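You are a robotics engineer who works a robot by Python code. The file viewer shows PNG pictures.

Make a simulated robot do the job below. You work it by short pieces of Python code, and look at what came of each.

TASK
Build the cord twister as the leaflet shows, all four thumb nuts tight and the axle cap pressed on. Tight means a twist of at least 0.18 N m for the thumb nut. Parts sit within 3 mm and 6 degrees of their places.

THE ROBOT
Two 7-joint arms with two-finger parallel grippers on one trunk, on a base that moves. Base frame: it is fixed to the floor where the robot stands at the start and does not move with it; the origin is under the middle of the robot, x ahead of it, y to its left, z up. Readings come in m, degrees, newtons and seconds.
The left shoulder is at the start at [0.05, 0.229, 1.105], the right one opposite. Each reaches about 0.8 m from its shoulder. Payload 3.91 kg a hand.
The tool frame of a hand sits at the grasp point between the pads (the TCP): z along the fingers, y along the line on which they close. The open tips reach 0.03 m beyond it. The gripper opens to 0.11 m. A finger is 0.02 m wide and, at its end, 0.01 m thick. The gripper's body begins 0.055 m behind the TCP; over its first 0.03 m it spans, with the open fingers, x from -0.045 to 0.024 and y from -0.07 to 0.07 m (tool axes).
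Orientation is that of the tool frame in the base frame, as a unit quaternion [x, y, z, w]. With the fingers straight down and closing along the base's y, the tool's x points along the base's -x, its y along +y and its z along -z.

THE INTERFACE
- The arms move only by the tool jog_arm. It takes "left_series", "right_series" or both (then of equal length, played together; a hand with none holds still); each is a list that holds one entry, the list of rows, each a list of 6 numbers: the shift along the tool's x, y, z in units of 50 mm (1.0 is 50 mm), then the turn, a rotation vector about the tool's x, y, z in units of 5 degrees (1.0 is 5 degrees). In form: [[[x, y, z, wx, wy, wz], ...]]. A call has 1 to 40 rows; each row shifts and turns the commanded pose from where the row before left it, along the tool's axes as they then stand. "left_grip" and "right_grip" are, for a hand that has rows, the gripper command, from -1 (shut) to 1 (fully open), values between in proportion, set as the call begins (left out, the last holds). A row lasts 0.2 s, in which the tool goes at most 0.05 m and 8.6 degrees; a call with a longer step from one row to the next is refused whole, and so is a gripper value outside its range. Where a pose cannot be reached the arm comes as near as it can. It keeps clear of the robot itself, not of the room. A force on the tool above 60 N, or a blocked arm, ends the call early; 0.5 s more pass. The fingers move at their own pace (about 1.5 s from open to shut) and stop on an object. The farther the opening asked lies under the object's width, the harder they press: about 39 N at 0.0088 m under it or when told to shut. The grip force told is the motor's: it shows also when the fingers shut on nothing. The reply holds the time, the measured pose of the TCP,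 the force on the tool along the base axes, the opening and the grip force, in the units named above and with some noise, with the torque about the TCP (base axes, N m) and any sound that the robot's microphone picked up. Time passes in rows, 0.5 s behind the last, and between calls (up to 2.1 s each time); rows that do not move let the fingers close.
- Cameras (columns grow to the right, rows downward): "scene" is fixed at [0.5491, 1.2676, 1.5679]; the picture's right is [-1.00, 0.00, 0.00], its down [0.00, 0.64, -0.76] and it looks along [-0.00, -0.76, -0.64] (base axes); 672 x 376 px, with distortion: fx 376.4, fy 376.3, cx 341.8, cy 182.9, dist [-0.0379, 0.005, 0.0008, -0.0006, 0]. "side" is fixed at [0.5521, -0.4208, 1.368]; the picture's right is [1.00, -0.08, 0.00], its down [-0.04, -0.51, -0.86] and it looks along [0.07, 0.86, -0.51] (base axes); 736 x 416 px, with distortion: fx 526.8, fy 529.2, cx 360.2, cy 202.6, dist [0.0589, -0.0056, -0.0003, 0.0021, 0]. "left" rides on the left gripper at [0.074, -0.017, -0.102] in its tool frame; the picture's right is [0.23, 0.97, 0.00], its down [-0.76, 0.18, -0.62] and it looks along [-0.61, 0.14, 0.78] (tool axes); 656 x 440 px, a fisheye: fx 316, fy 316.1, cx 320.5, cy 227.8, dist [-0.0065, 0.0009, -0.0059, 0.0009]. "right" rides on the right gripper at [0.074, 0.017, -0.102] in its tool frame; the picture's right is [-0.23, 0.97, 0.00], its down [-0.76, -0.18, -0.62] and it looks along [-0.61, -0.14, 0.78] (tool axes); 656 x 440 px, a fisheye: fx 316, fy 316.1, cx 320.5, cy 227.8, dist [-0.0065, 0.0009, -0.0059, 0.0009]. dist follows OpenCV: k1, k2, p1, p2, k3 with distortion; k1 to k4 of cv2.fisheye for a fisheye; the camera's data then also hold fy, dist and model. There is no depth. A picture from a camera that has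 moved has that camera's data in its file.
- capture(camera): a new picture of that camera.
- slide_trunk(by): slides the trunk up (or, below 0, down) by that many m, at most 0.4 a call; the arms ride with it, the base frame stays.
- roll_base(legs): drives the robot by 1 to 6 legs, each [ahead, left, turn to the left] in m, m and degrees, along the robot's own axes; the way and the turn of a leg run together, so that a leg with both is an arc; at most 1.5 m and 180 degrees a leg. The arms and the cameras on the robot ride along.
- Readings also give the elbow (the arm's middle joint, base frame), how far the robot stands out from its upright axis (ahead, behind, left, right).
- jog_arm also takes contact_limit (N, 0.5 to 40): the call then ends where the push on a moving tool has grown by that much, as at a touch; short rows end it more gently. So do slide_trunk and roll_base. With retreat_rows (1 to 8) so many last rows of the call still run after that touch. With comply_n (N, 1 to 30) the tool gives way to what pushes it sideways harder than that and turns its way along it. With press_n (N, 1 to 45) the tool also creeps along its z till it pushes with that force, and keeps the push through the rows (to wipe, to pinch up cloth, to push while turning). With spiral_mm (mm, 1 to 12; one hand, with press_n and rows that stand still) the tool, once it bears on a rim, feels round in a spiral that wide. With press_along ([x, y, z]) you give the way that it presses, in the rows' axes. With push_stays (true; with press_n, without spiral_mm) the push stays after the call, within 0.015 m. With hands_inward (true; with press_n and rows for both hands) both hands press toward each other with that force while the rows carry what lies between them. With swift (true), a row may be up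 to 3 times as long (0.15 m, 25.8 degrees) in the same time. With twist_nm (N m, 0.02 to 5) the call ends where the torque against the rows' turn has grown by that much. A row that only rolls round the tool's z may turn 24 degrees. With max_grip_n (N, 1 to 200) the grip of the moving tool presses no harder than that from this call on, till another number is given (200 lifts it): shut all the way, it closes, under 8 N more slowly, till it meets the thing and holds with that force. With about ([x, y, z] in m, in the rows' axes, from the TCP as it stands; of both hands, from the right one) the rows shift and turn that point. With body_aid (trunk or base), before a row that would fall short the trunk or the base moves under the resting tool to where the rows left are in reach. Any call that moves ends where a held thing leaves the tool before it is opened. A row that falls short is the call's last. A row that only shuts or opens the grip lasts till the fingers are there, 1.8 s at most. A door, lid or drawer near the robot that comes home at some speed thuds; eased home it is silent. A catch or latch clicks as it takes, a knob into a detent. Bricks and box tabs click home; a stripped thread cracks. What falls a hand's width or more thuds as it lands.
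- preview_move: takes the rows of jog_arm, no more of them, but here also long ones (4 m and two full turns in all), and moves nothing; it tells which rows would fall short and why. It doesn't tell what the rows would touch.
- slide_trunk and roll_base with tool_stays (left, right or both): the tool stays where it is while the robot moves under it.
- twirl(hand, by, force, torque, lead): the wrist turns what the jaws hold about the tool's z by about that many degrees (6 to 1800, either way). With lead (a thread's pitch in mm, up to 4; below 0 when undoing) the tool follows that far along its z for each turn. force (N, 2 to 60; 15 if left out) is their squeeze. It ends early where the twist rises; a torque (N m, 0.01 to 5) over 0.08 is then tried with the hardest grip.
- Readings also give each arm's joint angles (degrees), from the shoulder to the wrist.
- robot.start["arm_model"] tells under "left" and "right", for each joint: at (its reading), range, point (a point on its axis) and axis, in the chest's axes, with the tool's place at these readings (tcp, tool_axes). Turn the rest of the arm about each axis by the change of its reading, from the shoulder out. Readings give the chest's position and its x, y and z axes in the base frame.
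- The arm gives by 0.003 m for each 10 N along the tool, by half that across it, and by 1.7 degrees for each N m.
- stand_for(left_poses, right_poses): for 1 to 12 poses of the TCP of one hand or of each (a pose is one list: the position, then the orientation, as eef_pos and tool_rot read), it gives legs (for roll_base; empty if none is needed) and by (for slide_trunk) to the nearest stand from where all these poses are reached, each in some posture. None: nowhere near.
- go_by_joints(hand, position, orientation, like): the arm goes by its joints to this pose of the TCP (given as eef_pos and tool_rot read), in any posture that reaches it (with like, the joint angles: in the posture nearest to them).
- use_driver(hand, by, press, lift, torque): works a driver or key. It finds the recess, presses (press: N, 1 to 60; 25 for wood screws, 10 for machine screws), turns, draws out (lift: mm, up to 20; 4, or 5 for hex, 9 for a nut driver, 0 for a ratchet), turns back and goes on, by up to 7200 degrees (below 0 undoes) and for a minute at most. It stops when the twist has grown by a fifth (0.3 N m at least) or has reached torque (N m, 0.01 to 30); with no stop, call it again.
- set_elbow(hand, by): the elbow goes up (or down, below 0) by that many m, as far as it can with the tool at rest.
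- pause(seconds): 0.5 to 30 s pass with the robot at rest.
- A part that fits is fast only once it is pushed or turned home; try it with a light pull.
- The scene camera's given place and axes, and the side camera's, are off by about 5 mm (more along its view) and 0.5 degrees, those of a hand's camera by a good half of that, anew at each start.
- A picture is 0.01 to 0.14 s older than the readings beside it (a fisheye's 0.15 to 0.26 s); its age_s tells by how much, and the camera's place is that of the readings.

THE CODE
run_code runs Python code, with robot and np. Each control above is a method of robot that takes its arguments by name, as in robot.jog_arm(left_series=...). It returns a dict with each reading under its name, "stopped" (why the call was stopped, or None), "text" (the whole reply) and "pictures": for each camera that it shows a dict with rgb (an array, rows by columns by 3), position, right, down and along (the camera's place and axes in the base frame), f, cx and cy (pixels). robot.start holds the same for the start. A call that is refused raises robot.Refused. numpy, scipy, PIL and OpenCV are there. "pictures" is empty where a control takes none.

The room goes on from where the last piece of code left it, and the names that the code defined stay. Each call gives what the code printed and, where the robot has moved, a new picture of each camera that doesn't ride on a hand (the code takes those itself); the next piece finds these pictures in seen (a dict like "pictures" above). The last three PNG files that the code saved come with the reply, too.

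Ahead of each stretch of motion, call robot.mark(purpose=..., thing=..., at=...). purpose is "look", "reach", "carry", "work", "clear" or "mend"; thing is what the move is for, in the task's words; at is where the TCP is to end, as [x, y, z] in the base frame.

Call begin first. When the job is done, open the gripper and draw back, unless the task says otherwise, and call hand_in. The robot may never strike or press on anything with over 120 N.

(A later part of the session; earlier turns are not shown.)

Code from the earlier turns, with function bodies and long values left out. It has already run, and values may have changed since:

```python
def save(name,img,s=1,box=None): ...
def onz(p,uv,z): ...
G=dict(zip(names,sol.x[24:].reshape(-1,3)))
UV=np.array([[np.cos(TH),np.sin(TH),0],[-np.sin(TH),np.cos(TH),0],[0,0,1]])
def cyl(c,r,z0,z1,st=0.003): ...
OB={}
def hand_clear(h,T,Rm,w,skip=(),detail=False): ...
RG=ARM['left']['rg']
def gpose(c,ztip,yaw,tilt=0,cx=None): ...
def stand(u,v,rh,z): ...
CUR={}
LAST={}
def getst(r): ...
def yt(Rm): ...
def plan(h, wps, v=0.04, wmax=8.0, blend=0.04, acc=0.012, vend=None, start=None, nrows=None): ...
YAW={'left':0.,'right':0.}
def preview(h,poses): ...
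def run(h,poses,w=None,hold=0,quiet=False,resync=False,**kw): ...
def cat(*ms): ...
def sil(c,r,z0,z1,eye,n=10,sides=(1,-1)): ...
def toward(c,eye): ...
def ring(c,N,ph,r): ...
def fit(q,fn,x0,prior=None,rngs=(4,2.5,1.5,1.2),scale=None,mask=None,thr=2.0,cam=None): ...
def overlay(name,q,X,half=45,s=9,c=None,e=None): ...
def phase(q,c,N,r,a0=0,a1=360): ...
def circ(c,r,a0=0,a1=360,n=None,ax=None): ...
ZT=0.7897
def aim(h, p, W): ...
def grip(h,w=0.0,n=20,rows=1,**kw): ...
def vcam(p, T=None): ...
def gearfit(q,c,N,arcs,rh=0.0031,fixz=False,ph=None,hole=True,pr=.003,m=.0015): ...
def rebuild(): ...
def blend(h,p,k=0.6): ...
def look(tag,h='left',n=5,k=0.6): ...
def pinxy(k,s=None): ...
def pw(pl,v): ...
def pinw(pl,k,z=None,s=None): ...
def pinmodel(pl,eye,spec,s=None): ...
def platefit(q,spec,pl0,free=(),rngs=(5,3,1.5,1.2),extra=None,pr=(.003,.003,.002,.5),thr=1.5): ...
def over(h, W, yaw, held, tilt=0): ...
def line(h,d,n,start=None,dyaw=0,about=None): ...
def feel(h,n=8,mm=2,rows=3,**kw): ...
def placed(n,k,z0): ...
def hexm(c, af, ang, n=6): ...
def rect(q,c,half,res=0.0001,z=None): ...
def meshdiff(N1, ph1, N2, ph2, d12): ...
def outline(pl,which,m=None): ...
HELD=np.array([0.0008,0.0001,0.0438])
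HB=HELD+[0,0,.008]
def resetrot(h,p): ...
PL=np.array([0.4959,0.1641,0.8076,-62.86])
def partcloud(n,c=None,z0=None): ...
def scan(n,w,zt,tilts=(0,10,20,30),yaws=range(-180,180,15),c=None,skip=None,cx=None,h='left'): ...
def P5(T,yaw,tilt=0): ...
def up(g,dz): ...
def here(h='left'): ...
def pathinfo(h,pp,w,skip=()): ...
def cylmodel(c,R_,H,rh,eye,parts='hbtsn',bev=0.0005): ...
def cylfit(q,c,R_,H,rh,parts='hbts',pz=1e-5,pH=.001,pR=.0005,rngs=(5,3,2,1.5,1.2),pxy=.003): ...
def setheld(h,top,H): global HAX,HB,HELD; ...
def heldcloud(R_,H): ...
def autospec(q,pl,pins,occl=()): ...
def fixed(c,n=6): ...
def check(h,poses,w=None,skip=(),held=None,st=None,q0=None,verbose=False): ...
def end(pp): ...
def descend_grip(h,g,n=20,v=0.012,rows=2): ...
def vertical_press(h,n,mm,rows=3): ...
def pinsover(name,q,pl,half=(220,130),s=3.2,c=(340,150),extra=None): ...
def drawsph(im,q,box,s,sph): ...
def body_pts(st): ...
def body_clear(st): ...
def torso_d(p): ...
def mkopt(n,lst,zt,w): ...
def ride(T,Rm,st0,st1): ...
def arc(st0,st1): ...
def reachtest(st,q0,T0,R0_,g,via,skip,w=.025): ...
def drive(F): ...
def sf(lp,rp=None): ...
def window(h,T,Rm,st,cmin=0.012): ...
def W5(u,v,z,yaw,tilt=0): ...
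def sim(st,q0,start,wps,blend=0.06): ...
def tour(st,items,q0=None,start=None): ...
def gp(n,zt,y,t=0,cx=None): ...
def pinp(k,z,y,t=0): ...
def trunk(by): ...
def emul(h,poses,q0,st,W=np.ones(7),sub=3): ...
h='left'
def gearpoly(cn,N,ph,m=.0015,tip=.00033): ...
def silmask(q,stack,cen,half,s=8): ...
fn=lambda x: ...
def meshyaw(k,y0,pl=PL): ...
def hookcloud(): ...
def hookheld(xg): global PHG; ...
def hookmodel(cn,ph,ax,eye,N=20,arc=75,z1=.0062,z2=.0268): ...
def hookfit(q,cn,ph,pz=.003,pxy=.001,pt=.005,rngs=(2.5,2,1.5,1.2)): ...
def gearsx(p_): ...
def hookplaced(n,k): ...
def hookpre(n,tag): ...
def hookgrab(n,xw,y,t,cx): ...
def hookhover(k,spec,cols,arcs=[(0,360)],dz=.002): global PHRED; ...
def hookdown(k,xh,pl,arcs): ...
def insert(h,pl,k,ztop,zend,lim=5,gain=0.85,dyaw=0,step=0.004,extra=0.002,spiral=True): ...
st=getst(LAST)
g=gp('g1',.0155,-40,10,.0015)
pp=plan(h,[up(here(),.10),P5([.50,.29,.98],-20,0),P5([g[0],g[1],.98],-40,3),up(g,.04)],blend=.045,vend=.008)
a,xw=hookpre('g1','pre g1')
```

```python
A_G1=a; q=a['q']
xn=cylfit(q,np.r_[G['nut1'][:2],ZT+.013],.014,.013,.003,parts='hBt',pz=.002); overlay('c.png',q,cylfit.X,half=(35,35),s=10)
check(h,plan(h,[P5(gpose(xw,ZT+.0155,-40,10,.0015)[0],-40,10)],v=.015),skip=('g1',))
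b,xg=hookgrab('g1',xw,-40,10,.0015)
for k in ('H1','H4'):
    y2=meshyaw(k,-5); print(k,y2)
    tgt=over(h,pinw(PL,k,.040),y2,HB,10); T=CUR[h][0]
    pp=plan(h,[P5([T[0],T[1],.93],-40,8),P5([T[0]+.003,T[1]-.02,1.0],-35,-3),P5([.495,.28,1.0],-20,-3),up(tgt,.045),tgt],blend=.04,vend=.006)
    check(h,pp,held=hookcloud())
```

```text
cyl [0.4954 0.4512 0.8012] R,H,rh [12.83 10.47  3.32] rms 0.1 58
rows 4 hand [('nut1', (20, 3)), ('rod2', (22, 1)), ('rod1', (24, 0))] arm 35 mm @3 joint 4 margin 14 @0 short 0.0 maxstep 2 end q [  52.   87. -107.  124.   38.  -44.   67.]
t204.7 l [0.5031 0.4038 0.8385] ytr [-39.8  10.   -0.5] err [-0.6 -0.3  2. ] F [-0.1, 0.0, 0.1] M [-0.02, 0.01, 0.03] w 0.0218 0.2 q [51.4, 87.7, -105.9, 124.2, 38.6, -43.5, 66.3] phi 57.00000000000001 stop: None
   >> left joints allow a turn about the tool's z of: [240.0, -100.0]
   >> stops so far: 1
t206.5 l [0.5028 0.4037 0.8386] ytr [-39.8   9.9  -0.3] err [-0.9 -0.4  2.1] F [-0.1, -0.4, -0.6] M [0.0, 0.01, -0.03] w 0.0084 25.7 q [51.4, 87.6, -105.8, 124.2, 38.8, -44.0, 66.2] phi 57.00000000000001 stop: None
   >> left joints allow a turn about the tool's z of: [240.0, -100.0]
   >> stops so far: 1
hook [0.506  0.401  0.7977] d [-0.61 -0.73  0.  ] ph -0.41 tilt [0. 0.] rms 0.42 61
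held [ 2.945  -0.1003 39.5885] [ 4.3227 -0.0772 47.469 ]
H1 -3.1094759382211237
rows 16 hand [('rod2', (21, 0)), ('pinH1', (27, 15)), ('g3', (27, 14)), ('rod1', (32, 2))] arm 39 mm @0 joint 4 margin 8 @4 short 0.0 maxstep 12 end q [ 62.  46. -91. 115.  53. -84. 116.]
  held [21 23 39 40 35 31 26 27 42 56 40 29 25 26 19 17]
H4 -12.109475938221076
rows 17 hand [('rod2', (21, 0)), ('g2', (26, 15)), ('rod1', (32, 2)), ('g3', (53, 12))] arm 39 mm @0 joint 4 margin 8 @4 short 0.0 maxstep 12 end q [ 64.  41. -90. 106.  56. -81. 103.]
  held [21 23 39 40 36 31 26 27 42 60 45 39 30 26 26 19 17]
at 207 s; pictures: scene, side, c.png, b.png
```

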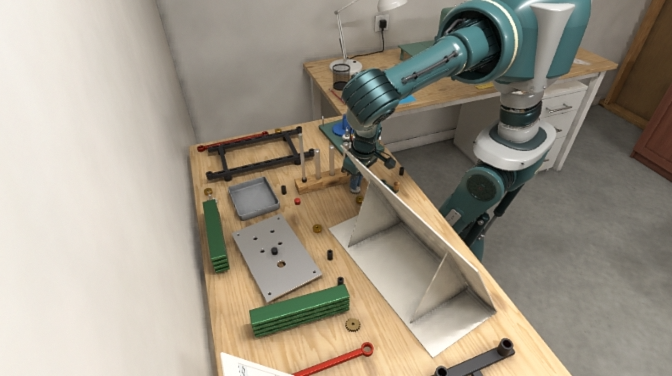

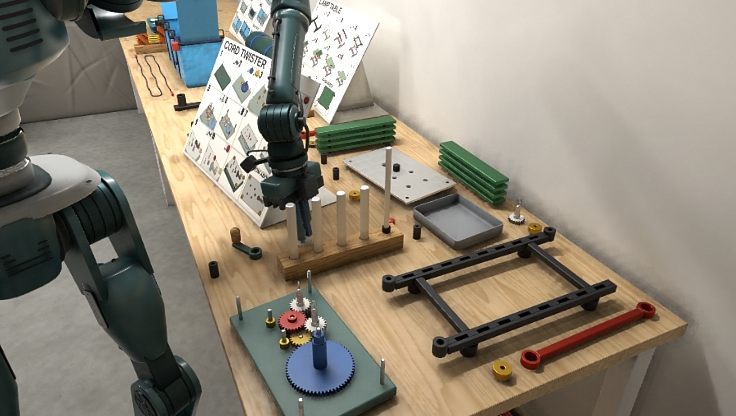

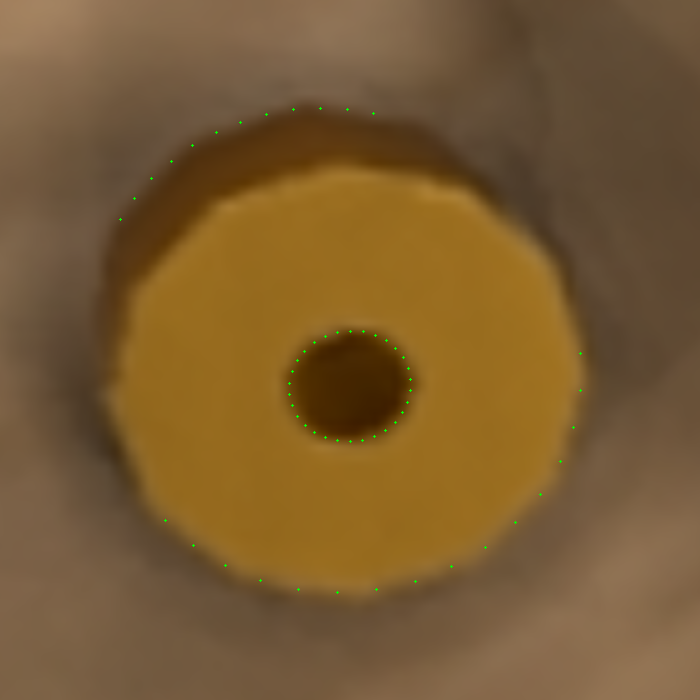

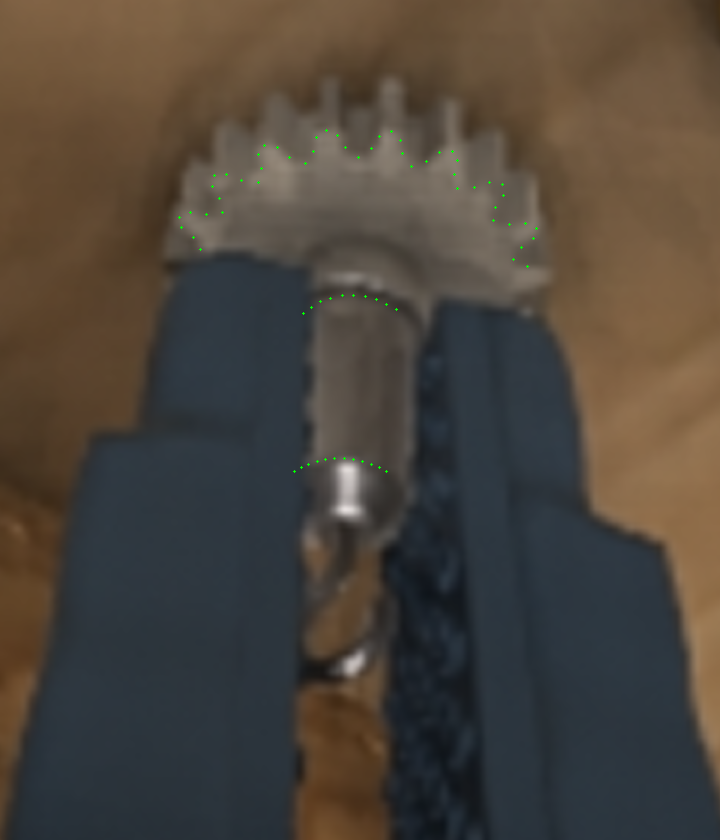

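```python
G['nut1']=xn[:3].copy(); print(getst(LAST))
robot.mark(purpose='carry',thing='white hook gear',at=[float(v) for v in tgt[:3]])
r=run(h,pp,hold=3)
c,xh,pl=hookhover('H4',{'A':'bs','B':'bs'},{'H1':'bt','H4':'B'},arcs=[(80,230)],dz=0.001)
```

```text
(np.float64(0.0589), np.float64(0.3192), np.float64(-45.660405803783476), np.float64(1.2555))
t210.6 l [0.4808 0.1343 0.8968] ytr [-12.6  10.   -0.3] err [-0.6  2.1  1.7] F [0.7, -0.1, -0.6] M [-0.01, 0.0, -0.02] w 0.0084 26.3 q [66.7, 41.2, -94.1, 106.4, 57.1, -78.7, 103.8] phi 92.0 stop: None
   >> left joints allow a turn about the tool's z of: [290.0, -130.0]
   >> stops so far: 1
hook [0.4846 0.1321 0.857 ] d [-0.37  0.05  1.6 ] ph 26.99 tilt [-0.03  0.18] rms 0.19 64
plate [0.4961 0.1647 0.8073] -62.72 {} sd [0.06 0.05 0.13] 0.04 rms 0.15 138
red 3.2046199232207018 [-0.0073  0.2526] 0.16325759721937508
offset [  1.0249  -0.2576 -49.7185]
at 211 s; pictures: scene, side, a.png
```

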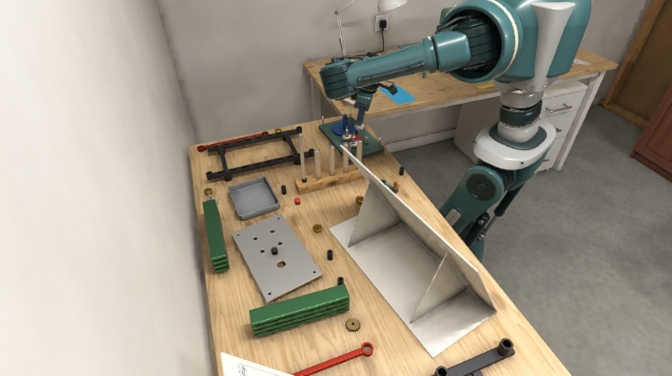

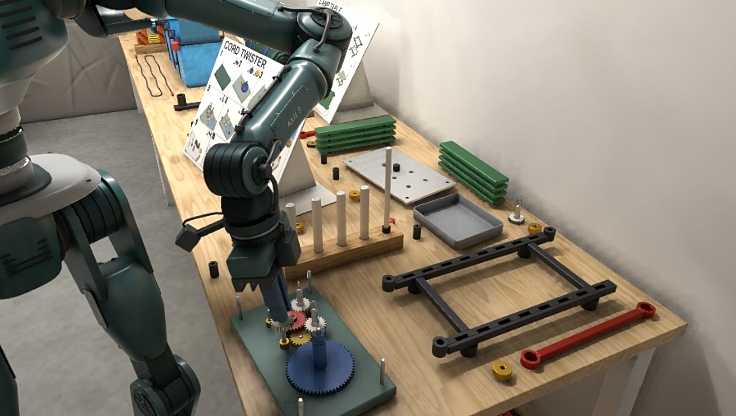

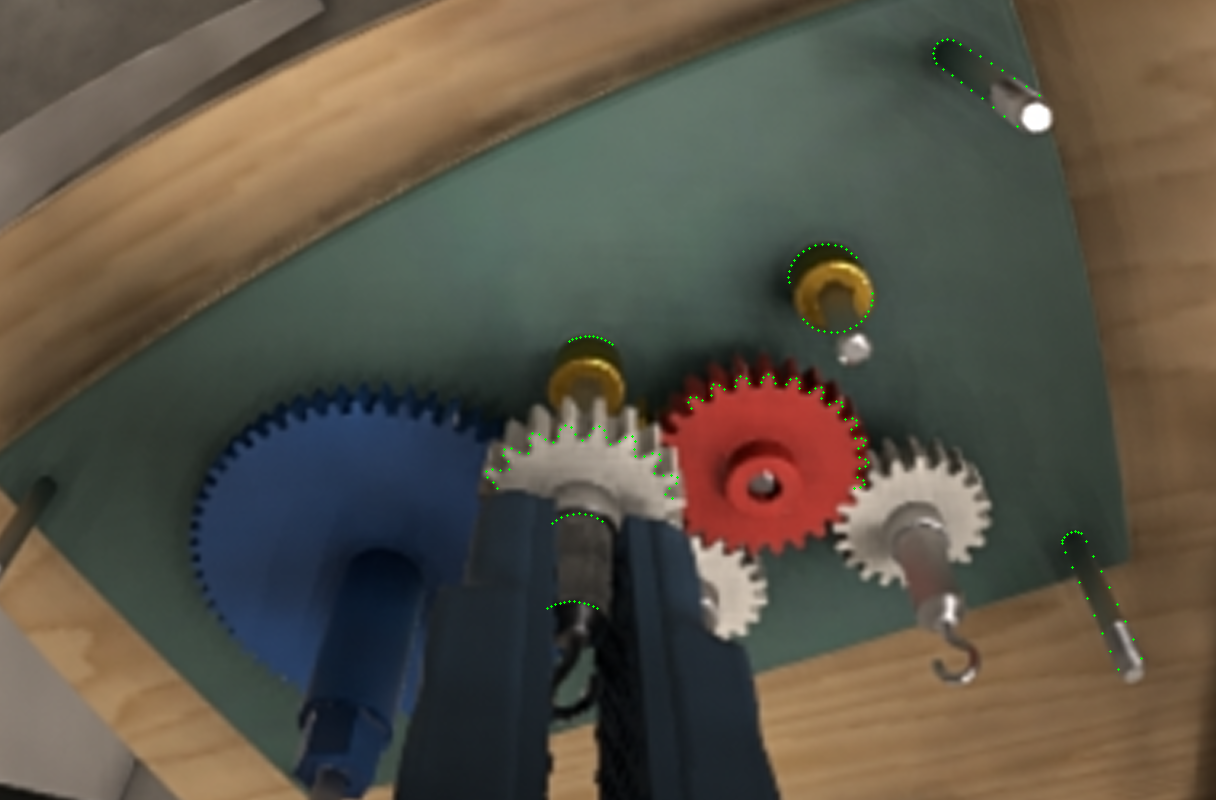

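```python
PHRED=2.85
def hookdown(k,xh,pl,arcs,lim=7):
    hookheld(xh); dy=meshyaw(k,YAW[h],pl)-YAW[h]; print('dyaw',dy)
    robot.mark(purpose='carry',thing='white hook gear',at=[float(v) for v in over(h,pinw(pl,k,.010),YAW[h],HB,yt(CUR[h][1])[1])[:3]])
    left=insert(h,pl,k,.0303,.010,lim=lim,dyaw=dy,extra=.001,gain=.9)
    d=look('seated '+k,n=6); q=d['q']; T,Rm=CUR[h]; top=T+Rm@HELD
    xh2=hookfit(q,top,PHG+YAW[h]); X0=hookfit.X
    best=max([(phase(q,pinw(pl,'M',.018)+[dx,dy,0],26,.0195,*arcs[0])[1],dx,dy) for dx in np.arange(-.003,.0031,.0005) for dy in np.arange(-.003,.0031,.0005)])
    xr=gearfit(q,pinw(pl,'M',.018)+[best[1],best[2],0],26,arcs,hole=False,fixz=True); print('red',xr,'hook-red',((xh2[:3]-xr[:3])*1000).round(2),'nominal',((pinw(pl,k,0)-pinw(pl,'M',0))*1000).round(2), 'top over plate',(xh2[2]-pl[2])*1000)
    overlay('a.png',q,np.vstack([X0,gearfit.X]),half=(150,110),s=4,c=(330,130)); return d
d=hookdown('H4',xh,pl,[(90,210)])
```

```text
held [ 3.2116 -0.1354 38.9372] [ 4.5997 -0.1166 46.8158]
dyaw 0.5532528459419694
offset [  1.02  -0.26 -31.72] gap 11.4
t213.3 l [0.4821 0.1327 0.8647] ytr [-11.7  10.   -0.4] err [ 0.1 -0.1  1.5] F [-0.9, 0.2, 0.4] M [0.03, 0.01, 0.01] w 0.0084 25.9 q [63.4, 39.7, -94.9, 102.4, 54.3, -75.8, 104.0] phi 92.0 stop: stopped in row 9 (left hand): the force on the tool changed by as much as was asked; the commanded pose now lies on the row's line, as far along as the tool got
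   >> left joints allow a turn about the tool's z of: [290.0, -130.0]
   >> stops so far: 1
   >> stopped in row 9 (left hand): the force on the tool changed by as much as was asked; the commanded pose now lies on the row's line, as far along as the tool got
bottom now at 10.5 mm
hook [0.485  0.1312 0.8266] d [-0.35  0.05  0.5 ] ph 27.9 tilt [-0.05  0.13] rms 0.22 65
red [0.4962 0.1643 0.8253 3.1929 0.0003 0.0031] hook-red [-11.25 -33.13   1.28] nominal [-10.5  -32.86   0.  ] top over plate 19.275753216561277
at 213 s; pictures: scene, side, a.png
```

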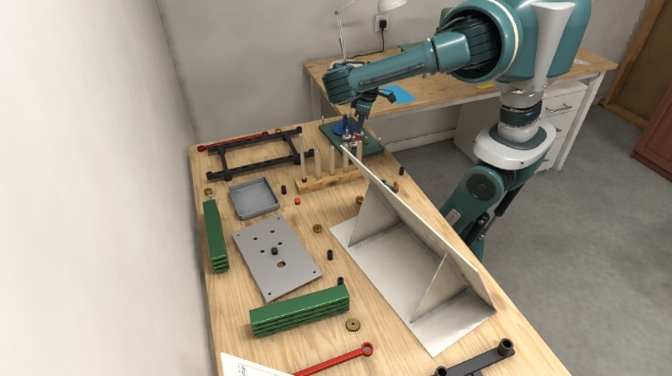

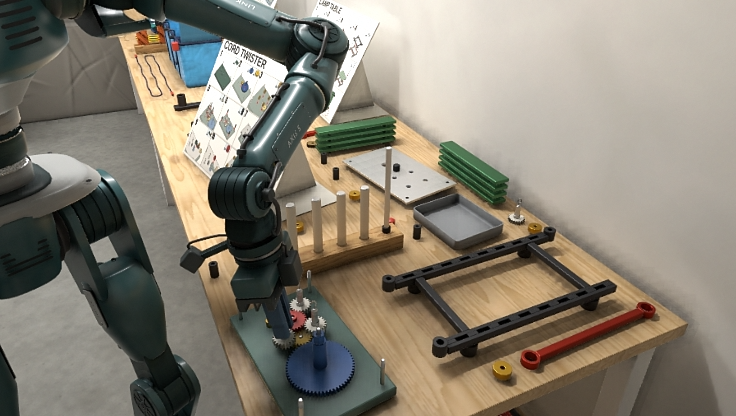

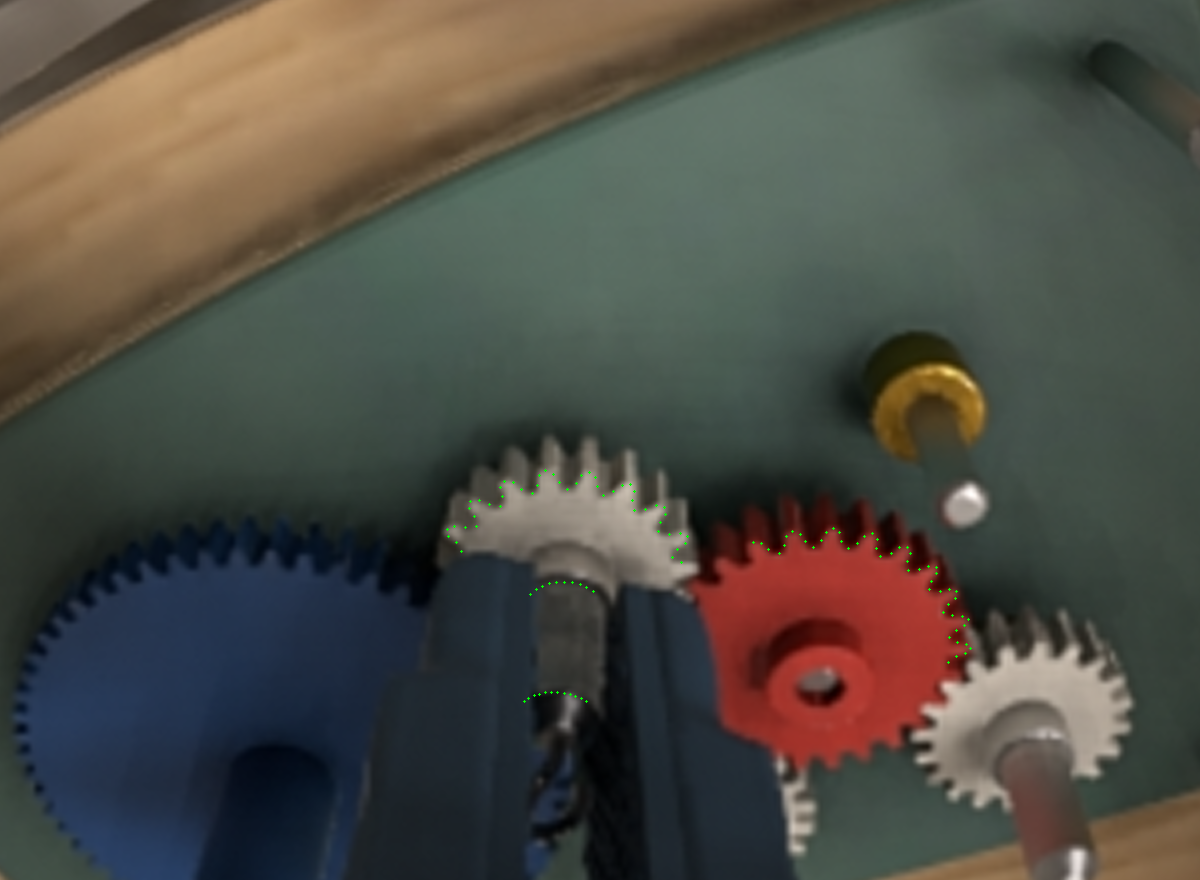

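```python
PHRED=3.15; hookplaced('g1','H4')
st=getst(LAST); F=stand(.172,.18,-67,st[3]); leg,mids=arc(st,F); print(leg,[round(body_clear(m),3) for m in mids])
robot.mark(purpose='clear',thing='white hook gear',at=[float(v) for v in CUR[h][0]+[0,0,.075]])
grip(h,.022,n=None)
pp=plan(h,[up(here(),.075)],vend=.02); r=run(h,pp)
g=gp('g4',.0155,15,30,.003)
robot.mark(purpose='reach',thing='white hook gear',at=[float(v) for v in g[:3]])
drive(F)
pp=plan(h,[W5(.86,-.02,.95,10,20),up(g,.10),up(g,.042)],blend=.07,vend=.008); qq=check(h,pp,w=.022)
p2=plan(h,[g],start=end(pp)); check(h,p2,w=.022,skip=('g4',),q0=qq); preview(h,pp+p2)
```

```text
[0.08809315371332348, -0.036006004300310576, 0.06040580378347471] [np.float64(0.064), np.float64(0.064), np.float64(0.064), np.float64(0.064), np.float64(0.063), np.float64(0.063), np.float64(0.063), np.float64(0.063), np.float64(0.063)]
t213.8 l [0.4822 0.1328 0.8647] ytr [-11.5   9.9  -0.3] err [ 0.3  0.6 -0.3] F [-0.3, 0.0, 0.2] M [0.02, -0.01, 0.0] w 0.0215 0.1 q [63.4, 39.7, -94.9, 102.4, 54.3, -75.8, 104.0] phi 92.0 stop: None
   >> left joints allow a turn about the tool's z of: [290.0, -130.0]
   >> stops so far: 1
t215.3 l [0.4814 0.1337 0.9404] ytr [-11.5   9.8   0.2] err [-0.5  1.5  0.4] F [0.2, 0.0, -0.3] M [-0.05, -0.03, -0.02] w 0.0215 0.1 q [69.4, 42.5, -89.8, 110.2, 61.3, -85.0, 103.9] phi 95.0 stop: None
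   >> left joints allow a turn about the tool's z of: [280.0, -70.0]
   >> stops so far: 1
t216.7 l [0.5172 0.0473 0.9415] ytr [-11.5   9.9   0.2] err [0. 0. 0.] F [-0.6, -0.3, 0.0] M [0.0, 0.03, -0.01] w 0.0215 0.1 q [69.5, 42.5, -89.8, 110.2, 61.3, -85.0, 103.9] phi 94.0 stop: None
t216.7 r [ 0.048  -0.1955  0.9566] ytr [-45.5   0.1   0.2] err [0. 0. 0.] F [-0.3, 0.1, -0.3] M [0.0, 0.0, 0.03] w 0.1102 0.0 q [67.7, 88.1, -94.2, 135.2, -110.0, 72.1, -129.7] phi 79.0 stop: None
   >> stops so far: 1
stand [  0.094    0.2309 -45.4619   1.2582] wanted [  0.0945   0.2303 -45.6      1.2589] [0.172 0.181 0.   ] clear 0.063
rows 20 hand [('g4', (10, 19)), ('pinX', (30, 1)), ('wall', (46, 16)), ('rod5', (81, 12))] arm 75 mm @19 joint 6 margin 30 @0 short 0.0 maxstep 7 end q [ 57.  70. -91.  45.  81. -36.  48.]
rows 4 hand [('nut3', (16, 3)), ('slats1', (25, 1))] arm 55 mm @3 joint 4 margin 31 @3 short 0.0 maxstep 5 end q [ 51.  63. -89.  33.  88. -32.  42.]
preview: every row is in reach
at 217 s; pictures: scene, side
```

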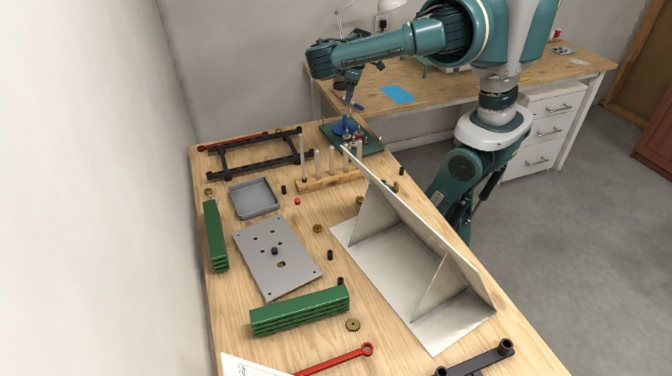

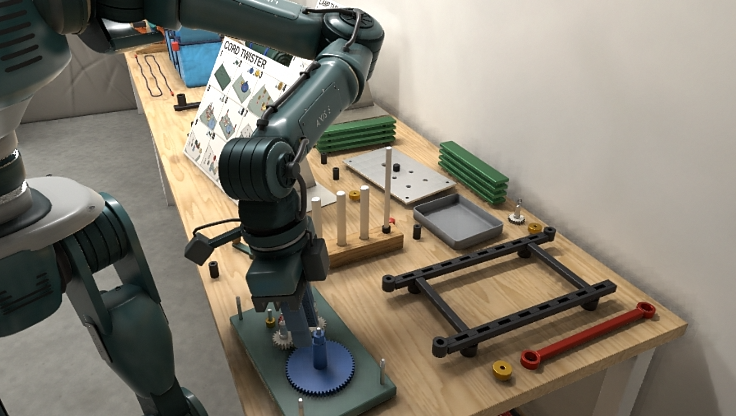

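```python
r=run(h,pp,hold=3)
a,xw=hookpre('g4','pre g4')
save('b.png',a['rgb'],2)
```

```text
t221.3 l [0.917  0.4545 0.8773] ytr [14.9 30.  -0.1] err [ 0.2  0.5 -0.9] F [-0.5, 0.3, -0.1] M [0.02, 0.04, 0.03] w 0.0215 0.1 q [56.3, 69.7, -90.3, 44.2, 80.9, -36.1, 48.0] phi 63.0 stop: None
   >> left joints allow a turn about the tool's z of: [220.0, -120.0]
   >> stops so far: 1
(np.float64(34.1696185586274), np.float64(0.002999999999999993), np.float64(-0.0025000000000000022))
[ 0.9317  0.4548  0.7977 -7.7554  0.0003  0.0031] 0.1681814141269138 93
at 221 s; pictures: scene, side, a.png, b.png
```

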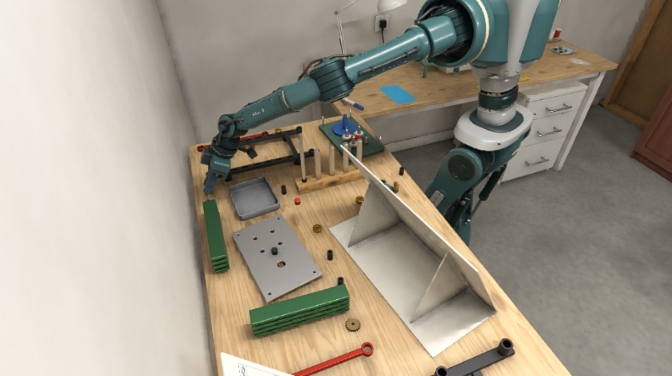

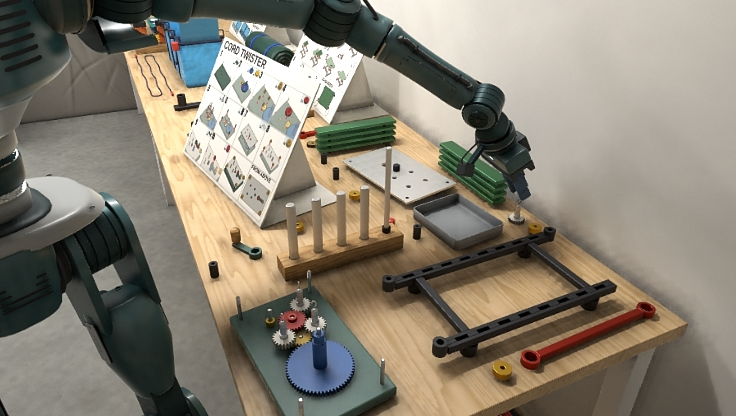

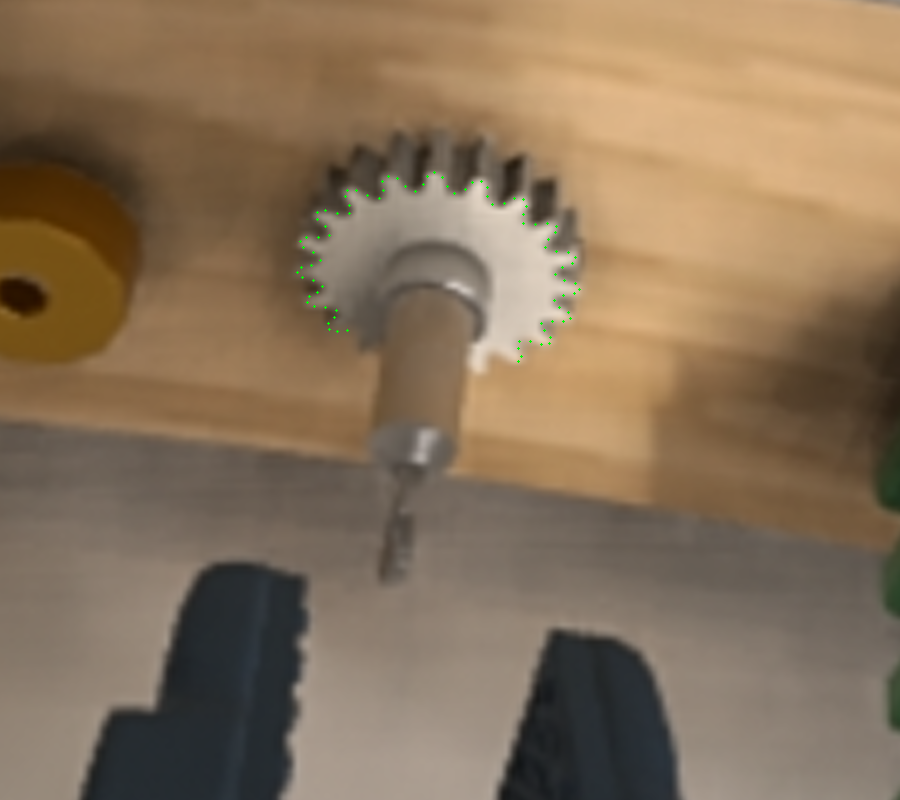

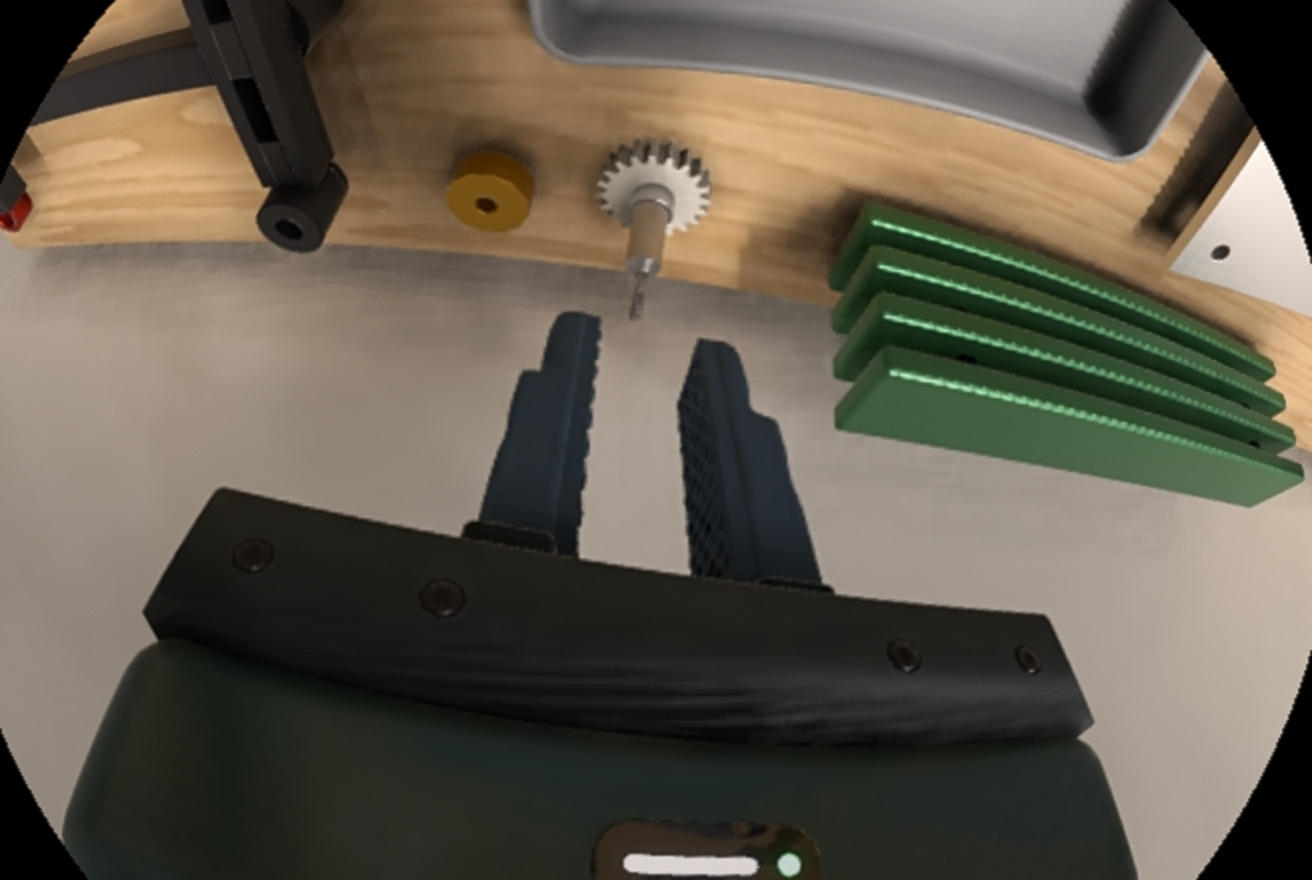

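```python
A_G4=a; q=a['q']
n0=onz(q,np.array([486/2-.25,205/2-.25]),ZT+.011); xn=cylfit(q,n0,.0128,.0105,.0033,parts='hBt',pz=.001); G['nut3']=xn[:3].copy(); OB['nut3']=cyl(xn,.0132,ZT,ZT+.012); OB['nut1']=cyl(G['nut1'],.0132,ZT,ZT+.012)
check(h,plan(h,[P5(gpose(xw,ZT+.0155,15,30,.003)[0],15,30)],v=.015),skip=('g4',))
b,xg=hookgrab('g4',xw,15,30,.003)
for y0 in (20,38):
    y2=meshyaw('H1',y0); print(y2)
    tgt=over(h,pinw(PL,'H1',.042),y2,HB,30)
    pp=plan(h,[up(here(),.10),W5(.88,-.03,.96,15,25),up(tgt,.07),tgt],blend=.06,vend=.006)
    qq=check(h,pp,held=hookcloud()); check(h,plan(h,[up(tgt,-.032)],start=end(pp)),q0=qq,skip=('pinH1','co4')); print(sim(getst(LAST),LAST['left_joint angles'],CUR[h],[up(here(),.10),W5(.88,-.03,.96,15,25),up(tgt,.07),up(tgt,-.032)])[0])
```

```text
cyl [0.9569 0.4123 0.8007] R,H,rh [12.54 11.06  3.15] rms 0.14 58
rows 4 hand [('nut3', (18, 3)), ('slats1', (26, 1))] arm 54 mm @3 joint 4 margin 29 @3 short 0.0 maxstep 5 end q [ 51.  61. -88.  31.  88. -32.  40.]
t223.6 l [0.9185 0.4524 0.8369] ytr [15.  29.8 -0.1] err [-1.2  0.8  0.7] F [-0.2, -0.6, -0.9] M [-0.01, 0.01, 0.04] w 0.0215 0.1 q [50.6, 61.7, -87.5, 31.7, 87.3, -32.2, 40.7] phi 61.0 stop: None
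   >> left joints allow a turn about the tool's z of: [210.0, -130.0]
   >> stops so far: 1
t225.1 l [0.9185 0.4525 0.8369] ytr [14.9 30.   0.1] err [-1.2  0.9  0.7] F [0.7, 0.1, -0.2] M [0.01, 0.0, 0.02] w 0.009 14.1 q [50.6, 61.6, -87.5, 31.6, 87.3, -32.2, 40.7] phi 61.0 stop: None
   >> left joints allow a turn about the tool's z of: [210.0, -130.0]
   >> stops so far: 1
hook [0.9327 0.4556 0.7977] d [ 1.06  0.78 -0.  ] ph -7.58 tilt [ 0. -0.] rms 0.16 64
held [ 7.0615  0.0697 40.5417] [11.0584  0.0669 47.4717]
22.369228741480057
rows 23 hand [('nut3', (27, 0)), ('pinH1', (28, 22)), ('g1', (29, 21)), ('slats1', (34, 1))] arm 60 mm @0 joint 6 margin 2 @18 short 0.0 maxstep 10 end q [  59.   41. -103.  127.   40. -108.  160.]
  held [20 24 42 57 75 71 74 77 80 81 82 83 84 85 82 55 48 43 32 26 27 21 18]
rows 4 hand [('red', (14, 3)), ('g1', (26, 1))] arm 91 mm @3 joint 6 margin 7 @0 short 0.0 maxstep 2 end q [  56.   39. -105.  123.   37. -104.  160.]
arm  60@ 0/22 j6:  2 torso  71 short  0 q[55, 40, -104, 123, 36, -105, 160]
40.36922874148006
rows 23 hand [('nut3', (27, 0)), ('g1', (27, 22)), ('slats1', (34, 1)), ('wall', (40, 2))] arm 60 mm @0 joint 7 margin 2 @22 short 17.3 maxstep 10 end q [  53.   40.  -93.  121.   47. -113.  170.]
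  held [20 24 42 57 75 71 74 77 80 81 82 83 84 85 82 56 48 43 32 26 27 21 18]
rows 4 hand [('red', (11, 3)), ('g1', (22, 1))] arm 82 mm @3 joint 7 margin 2 @0 short 1.4 maxstep 2 end q [  50.   38.  -95.  117.   43. -110.  170.]
arm  60@ 0/22 j6:  2 torso 108 short 18 q[50, 38, -94, 117, 43, -110, 169]
at 225 s; pictures: scene, side, b.png
```

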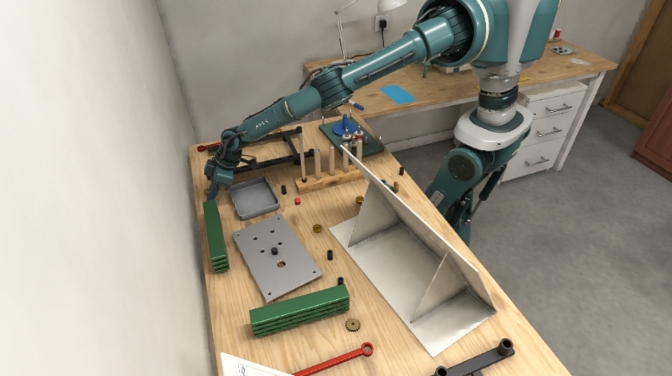

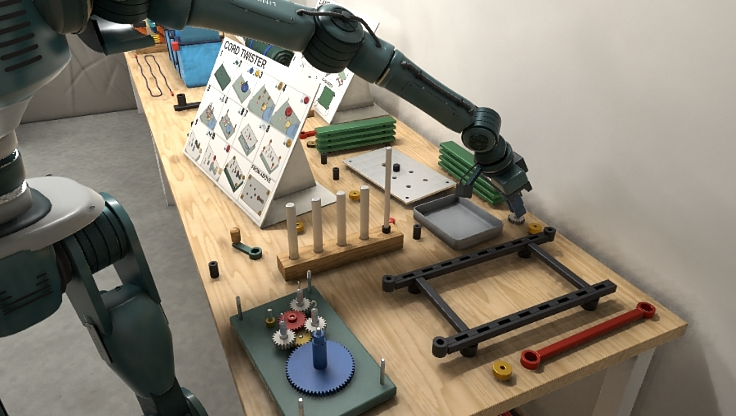

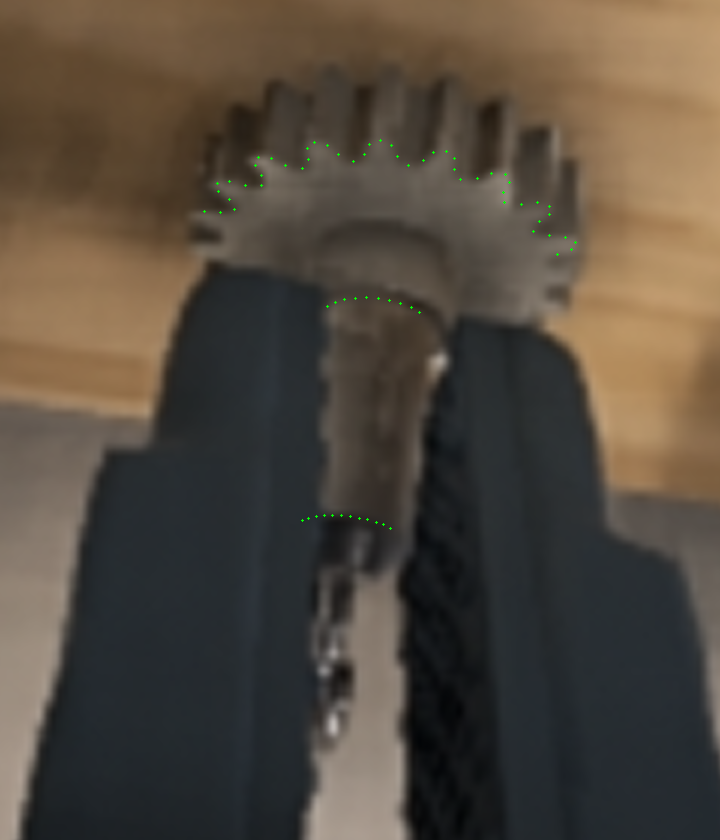

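```python
for y0 in (4,-14,-32,-50):
    y2=meshyaw('H1',y0); print(y2)
    tgt=over(h,pinw(PL,'H1',.042),y2,HB,30)
    wps=[up(here(),.10),W5(.88,-.03,.96,10,22),up(tgt,.06)-[0,0,0,0,10],tgt]
    pp=plan(h,wps,blend=.06,vend=.006)
    qq=check(h,pp,held=hookcloud()); check(h,plan(h,[up(tgt,-.032)],start=end(pp)),q0=qq,skip=('pinH1','co4')); print(sim(getst(LAST),LAST['left_joint angles'],CUR[h],wps+[up(tgt,-.032)])[0]); preview(h,pp)
print(RG)
```

```text
4.369228741480001
rows 23 hand [('g1', (27, 22)), ('nut3', (27, 0)), ('slats1', (34, 1)), ('wall', (40, 2))] arm 60 mm @0 joint 4 margin 5 @17 short 0.0 maxstep 9 end q [  55.   45. -103.  133.   28. -106.  143.]
  held [20 24 42 56 75 71 72 76 78 78 77 77 77 76 78 49 40 32 29 28 27 20 18]
rows 4 hand [('red', (16, 3)), ('g1', (26, 0))] arm 81 mm @3 joint 6 margin 10 @0 short 0.0 maxstep 2 end q [  52.   44. -106.  128.   24. -102.  144.]
arm  60@ 0/22 j4:  4 torso  61 short  0 q[52, 44, -106, 128, 24, -102, 144]
preview: every row is in reach
-13.63077125852
rows 23 hand [('g1', (27, 22)), ('nut3', (27, 0)), ('slats1', (34, 1)), ('g3', (40, 19))] arm 60 mm @0 joint 4 margin 2 @18 short 3.5 maxstep 9 end q [  57.   50. -110.  137.   18.  -97.  129.]
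  held [20 24 42 56 75 71 72 76 78 78 78 77 77 76 78 49 40 32 28 27 27 20 18]
rows 4 hand [('red', (17, 3)), ('g1', (26, 0))] arm 89 mm @3 joint 4 margin 7 @0 short 0.0 maxstep 2 end q [  54.   49. -112.  132.   14.  -93.  130.]
arm  60@ 0/22 j4:  2 torso  58 short  5 q[54, 49, -111, 132, 14, -93, 130]
preview: every row is in reach
-31.63077125852
rows 22 hand [('g3', (27, 21)), ('nut3', (28, 0)), ('slats1', (34, 1)), ('wall', (41, 2))] arm 61 mm @0 joint 4 margin 2 @19 short 15.5 maxstep 17 end q [  79.   49. -137.  140.   13.  -82.  128.]
  held [20 25 42 61 74 71 73 77 78 78 77 77 76 78 58 40 34 28 26 27 20 18]
rows 4 hand [('red', (17, 3)), ('g3', (26, 0))] arm 119 mm @3 joint 4 margin 5 @0 short 0.0 maxstep 2 end q [  75.   47. -138.  135.    9.  -80.  130.]
arm  60@ 0/22 j4:  3 torso  76 short 20 q[76, 45, -140, 135, 10, -79, 132]
preview: left hand would fall short: row 18 (row 18: joint 4 at its end (1 is at the shoulder); short by 0.019 m and 2.0 degrees; another posture of the arm reaches the last pose; with body_aid the robot looks for a place from which the rows are in reach)
-49.63077125852
rows 22 hand [('nut3', (28, 0)), ('pinH1', (28, 21)), ('g3', (29, 20)), ('slats1', (34, 1))] arm 60 mm @0 joint 4 margin 2 @16 short 17.1 maxstep 17 end q [  81.   58. -141.  141.    4.  -68.  109.]
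  held [20 25 42 60 74 71 73 77 78 78 77 77 76 78 59 39 34 27 25 27 20 18]
rows 4 hand [('red', (15, 3)), ('g3', (27, 1))] arm 100 mm @3 joint 4 margin 4 @0 short 0.0 maxstep 2 end q [  76.   55. -141.  135.    0.  -67.  112.]
arm  60@ 0/22 j4:  3 torso  99 short 22 q[75, 56, -139, 135, 0, -67, 111]
preview: left hand would fall short: row 18 (row 18: joint 4 at its end (1 is at the shoulder); short by 0.027 m and 4.0 degrees; another posture of the arm reaches the last pose; with body_aid the robot looks for a place from which the rows are in reach)
[[ -66.  170.]
 [ -23.  147.]
 [-147.  147.]
 [   2.  144.]
 [-164.  164.]
 [-115.  115.]
 [-172.  172.]]
at 225 s; pictures: scene, side
```

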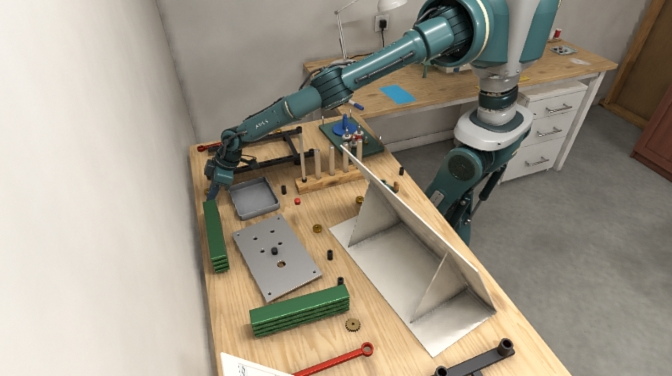

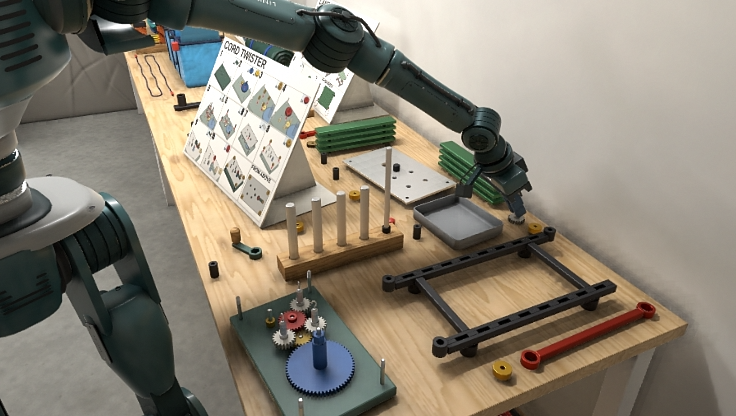

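```python
y2=meshyaw('H1',4); tgt=over(h,pinw(PL,'H1',.042),y2,HB,30)
v1=over(h,pinw(PL,'H1',.10),y2,HB,14)
wps=[up(here(),.10),W5(.88,-.03,.96,10,20),v1,tgt]
pp=plan(h,wps,blend=.055,vend=.006); check(h,pp,held=hookcloud()); preview(h,pp)
robot.mark(purpose='carry',thing='white hook gear',at=[float(v) for v in tgt[:3]])
r=run(h,pp,hold=3)
c=look('hover H1',n=8,k=.6); q=c['q']; T,Rm=CUR[h]; top=T+Rm@HELD
xh=hookfit(q,top,PHG+YAW[h],rngs=(4,3,2,1.5,1.2))
X=np.vstack([hookfit.X,ring(pinw(PL,'M',.018),26,PHRED,.0207)[0],cylmodel(pinw(PL,'H1',.010),.007,.0102,.003,q['position'],'bs')[0]]+[np.vstack([circ(pinw(PL,k),.0028,n=12)[0],circ(pinw(PL,k,0),.003,n=12)[0]]) for k in 'ABCD'])
overlay('a.png',q,X,half=(200,150),s=3,c=(330,150))
```

```text
rows 23 hand [('g1', (27, 22)), ('nut3', (27, 0)), ('slats1', (34, 1)), ('wall', (40, 2))] arm 60 mm @0 joint 4 margin 7 @18 short 0.0 maxstep 9 end q [  55.   45. -104.  133.   28. -105.  144.]
  held [20 24 41 56 75 70 72 75 77 77 76 76 75 74 75 48 37 28 24 25 25 20 18]
preview: every row is in reach
t230.4 l [0.4496 0.1728 0.8958] ytr [ 4.5 29.8  0.1] err [ 0.7 -0.7 -0.4] F [0.6, -0.6, -0.9] M [0.02, -0.03, -0.02] w 0.009 14.4 q [55.8, 44.9, -104.0, 132.4, 28.3, -105.0, 143.6] phi 99.0 stop: None
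   >> left joints allow a turn about the tool's z of: [340.0, -100.0]
   >> stops so far: 1
hook [0.4638 0.1746 0.857 ] d [ 0.46 -0.21 -0.33] ph -18.77 tilt [-0.07 -0.04] rms 0.23 57
at 230 s; pictures: scene, side, a.png
```

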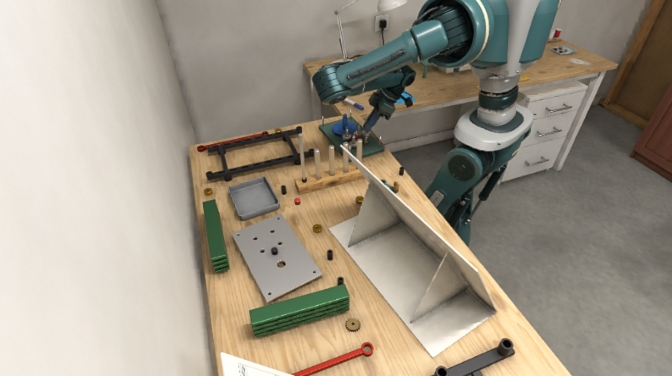

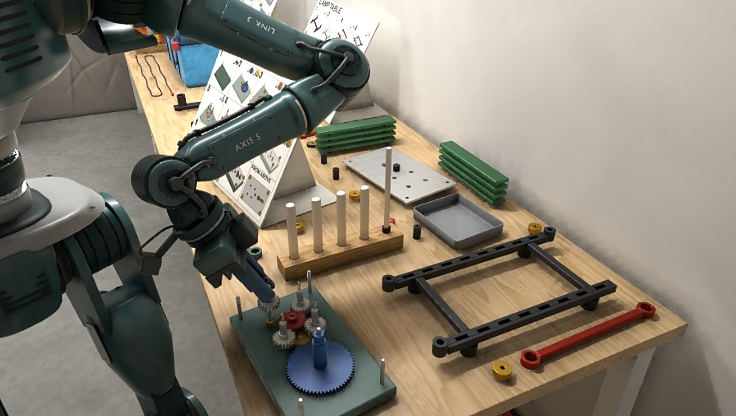

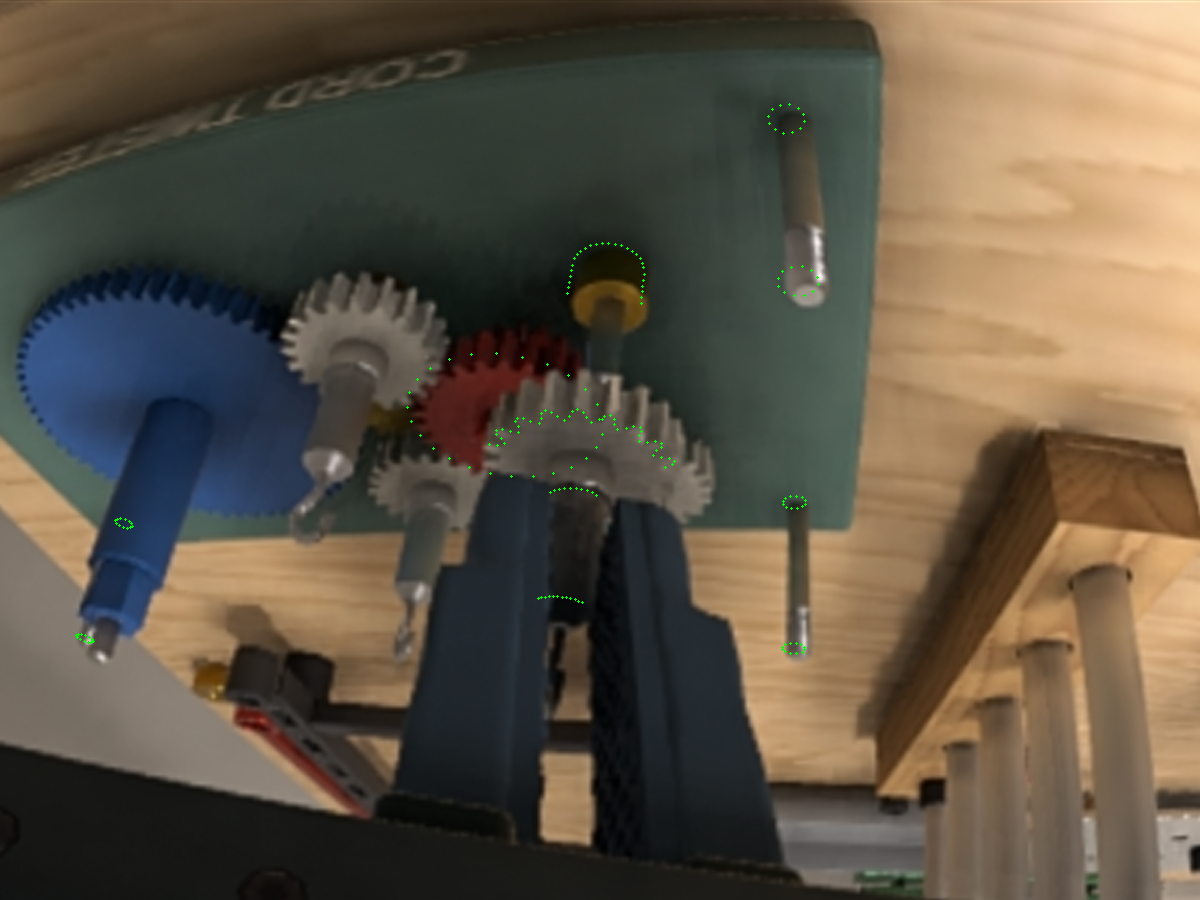

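```python
p0=PL+[.0005,.001,0,0]
pl=platefit(q,{'A':'bs','B':'bs'},p0,rngs=(4,3,2,1.5,1.2),extra=lambda p_:cat(cylmodel(pinw(p_,'H1',.010),.007,.0102,.003,q['position'],'bs'),sil(pinw(p_,'H1',0),.00285,p_[2]+.012,p_[2]+.026,q['position'],8),sil(pinw(p_,'X',0),.009,p_[2]+.012,p_[2]+.048,q['position'],8),sil(pinw(p_,'H4',0),.005,p_[2]+.027,p_[2]+.043,q['position'],6),sil(pinw(p_,'H3',0),.005,p_[2]+.027,p_[2]+.043,q['position'],6)))
X0=platefit.X
x1=cylfit(q,pinw(pl,'H1',.010),.007,.0102,.003,parts='bsnt',pz=.001); print((x1[:3]-pinw(pl,'H1',.010))*1000)
overlay('a.png',q,np.vstack([X0,hookfit.X]),half=(150,110),s=4,c=(300,130))
print('offset',(pinw(pl,'H1',0)-xh[:3])*1000)
xh_b=hookfit(q,top,PHG+YAW[h],pz=1e-4,pt=1e-4,pxy=.002); print('offset',(pinw(pl,'H1',0)-xh_b[:3])*1000)
```

```text
plate [0.4957 0.1652 0.8088] -62.94 {} sd [0.1  0.04 0.14] 0.04 rms 0.28 128
cyl [0.4629 0.176  0.8188] R,H,rh [ 7.13 10.31  3.  ] rms 0.23 54
[0.1008 0.1271 0.031 ]
offset [ -1.0064   1.2757 -48.2106]
hook [0.4634 0.1746 0.8573] d [ 0.01 -0.22 -0.02] ph -18.59 tilt [-0. -0.] rms 0.28 55
offset [ -0.5549   1.2883 -48.5214]
at 230 s; pictures: a.png
```

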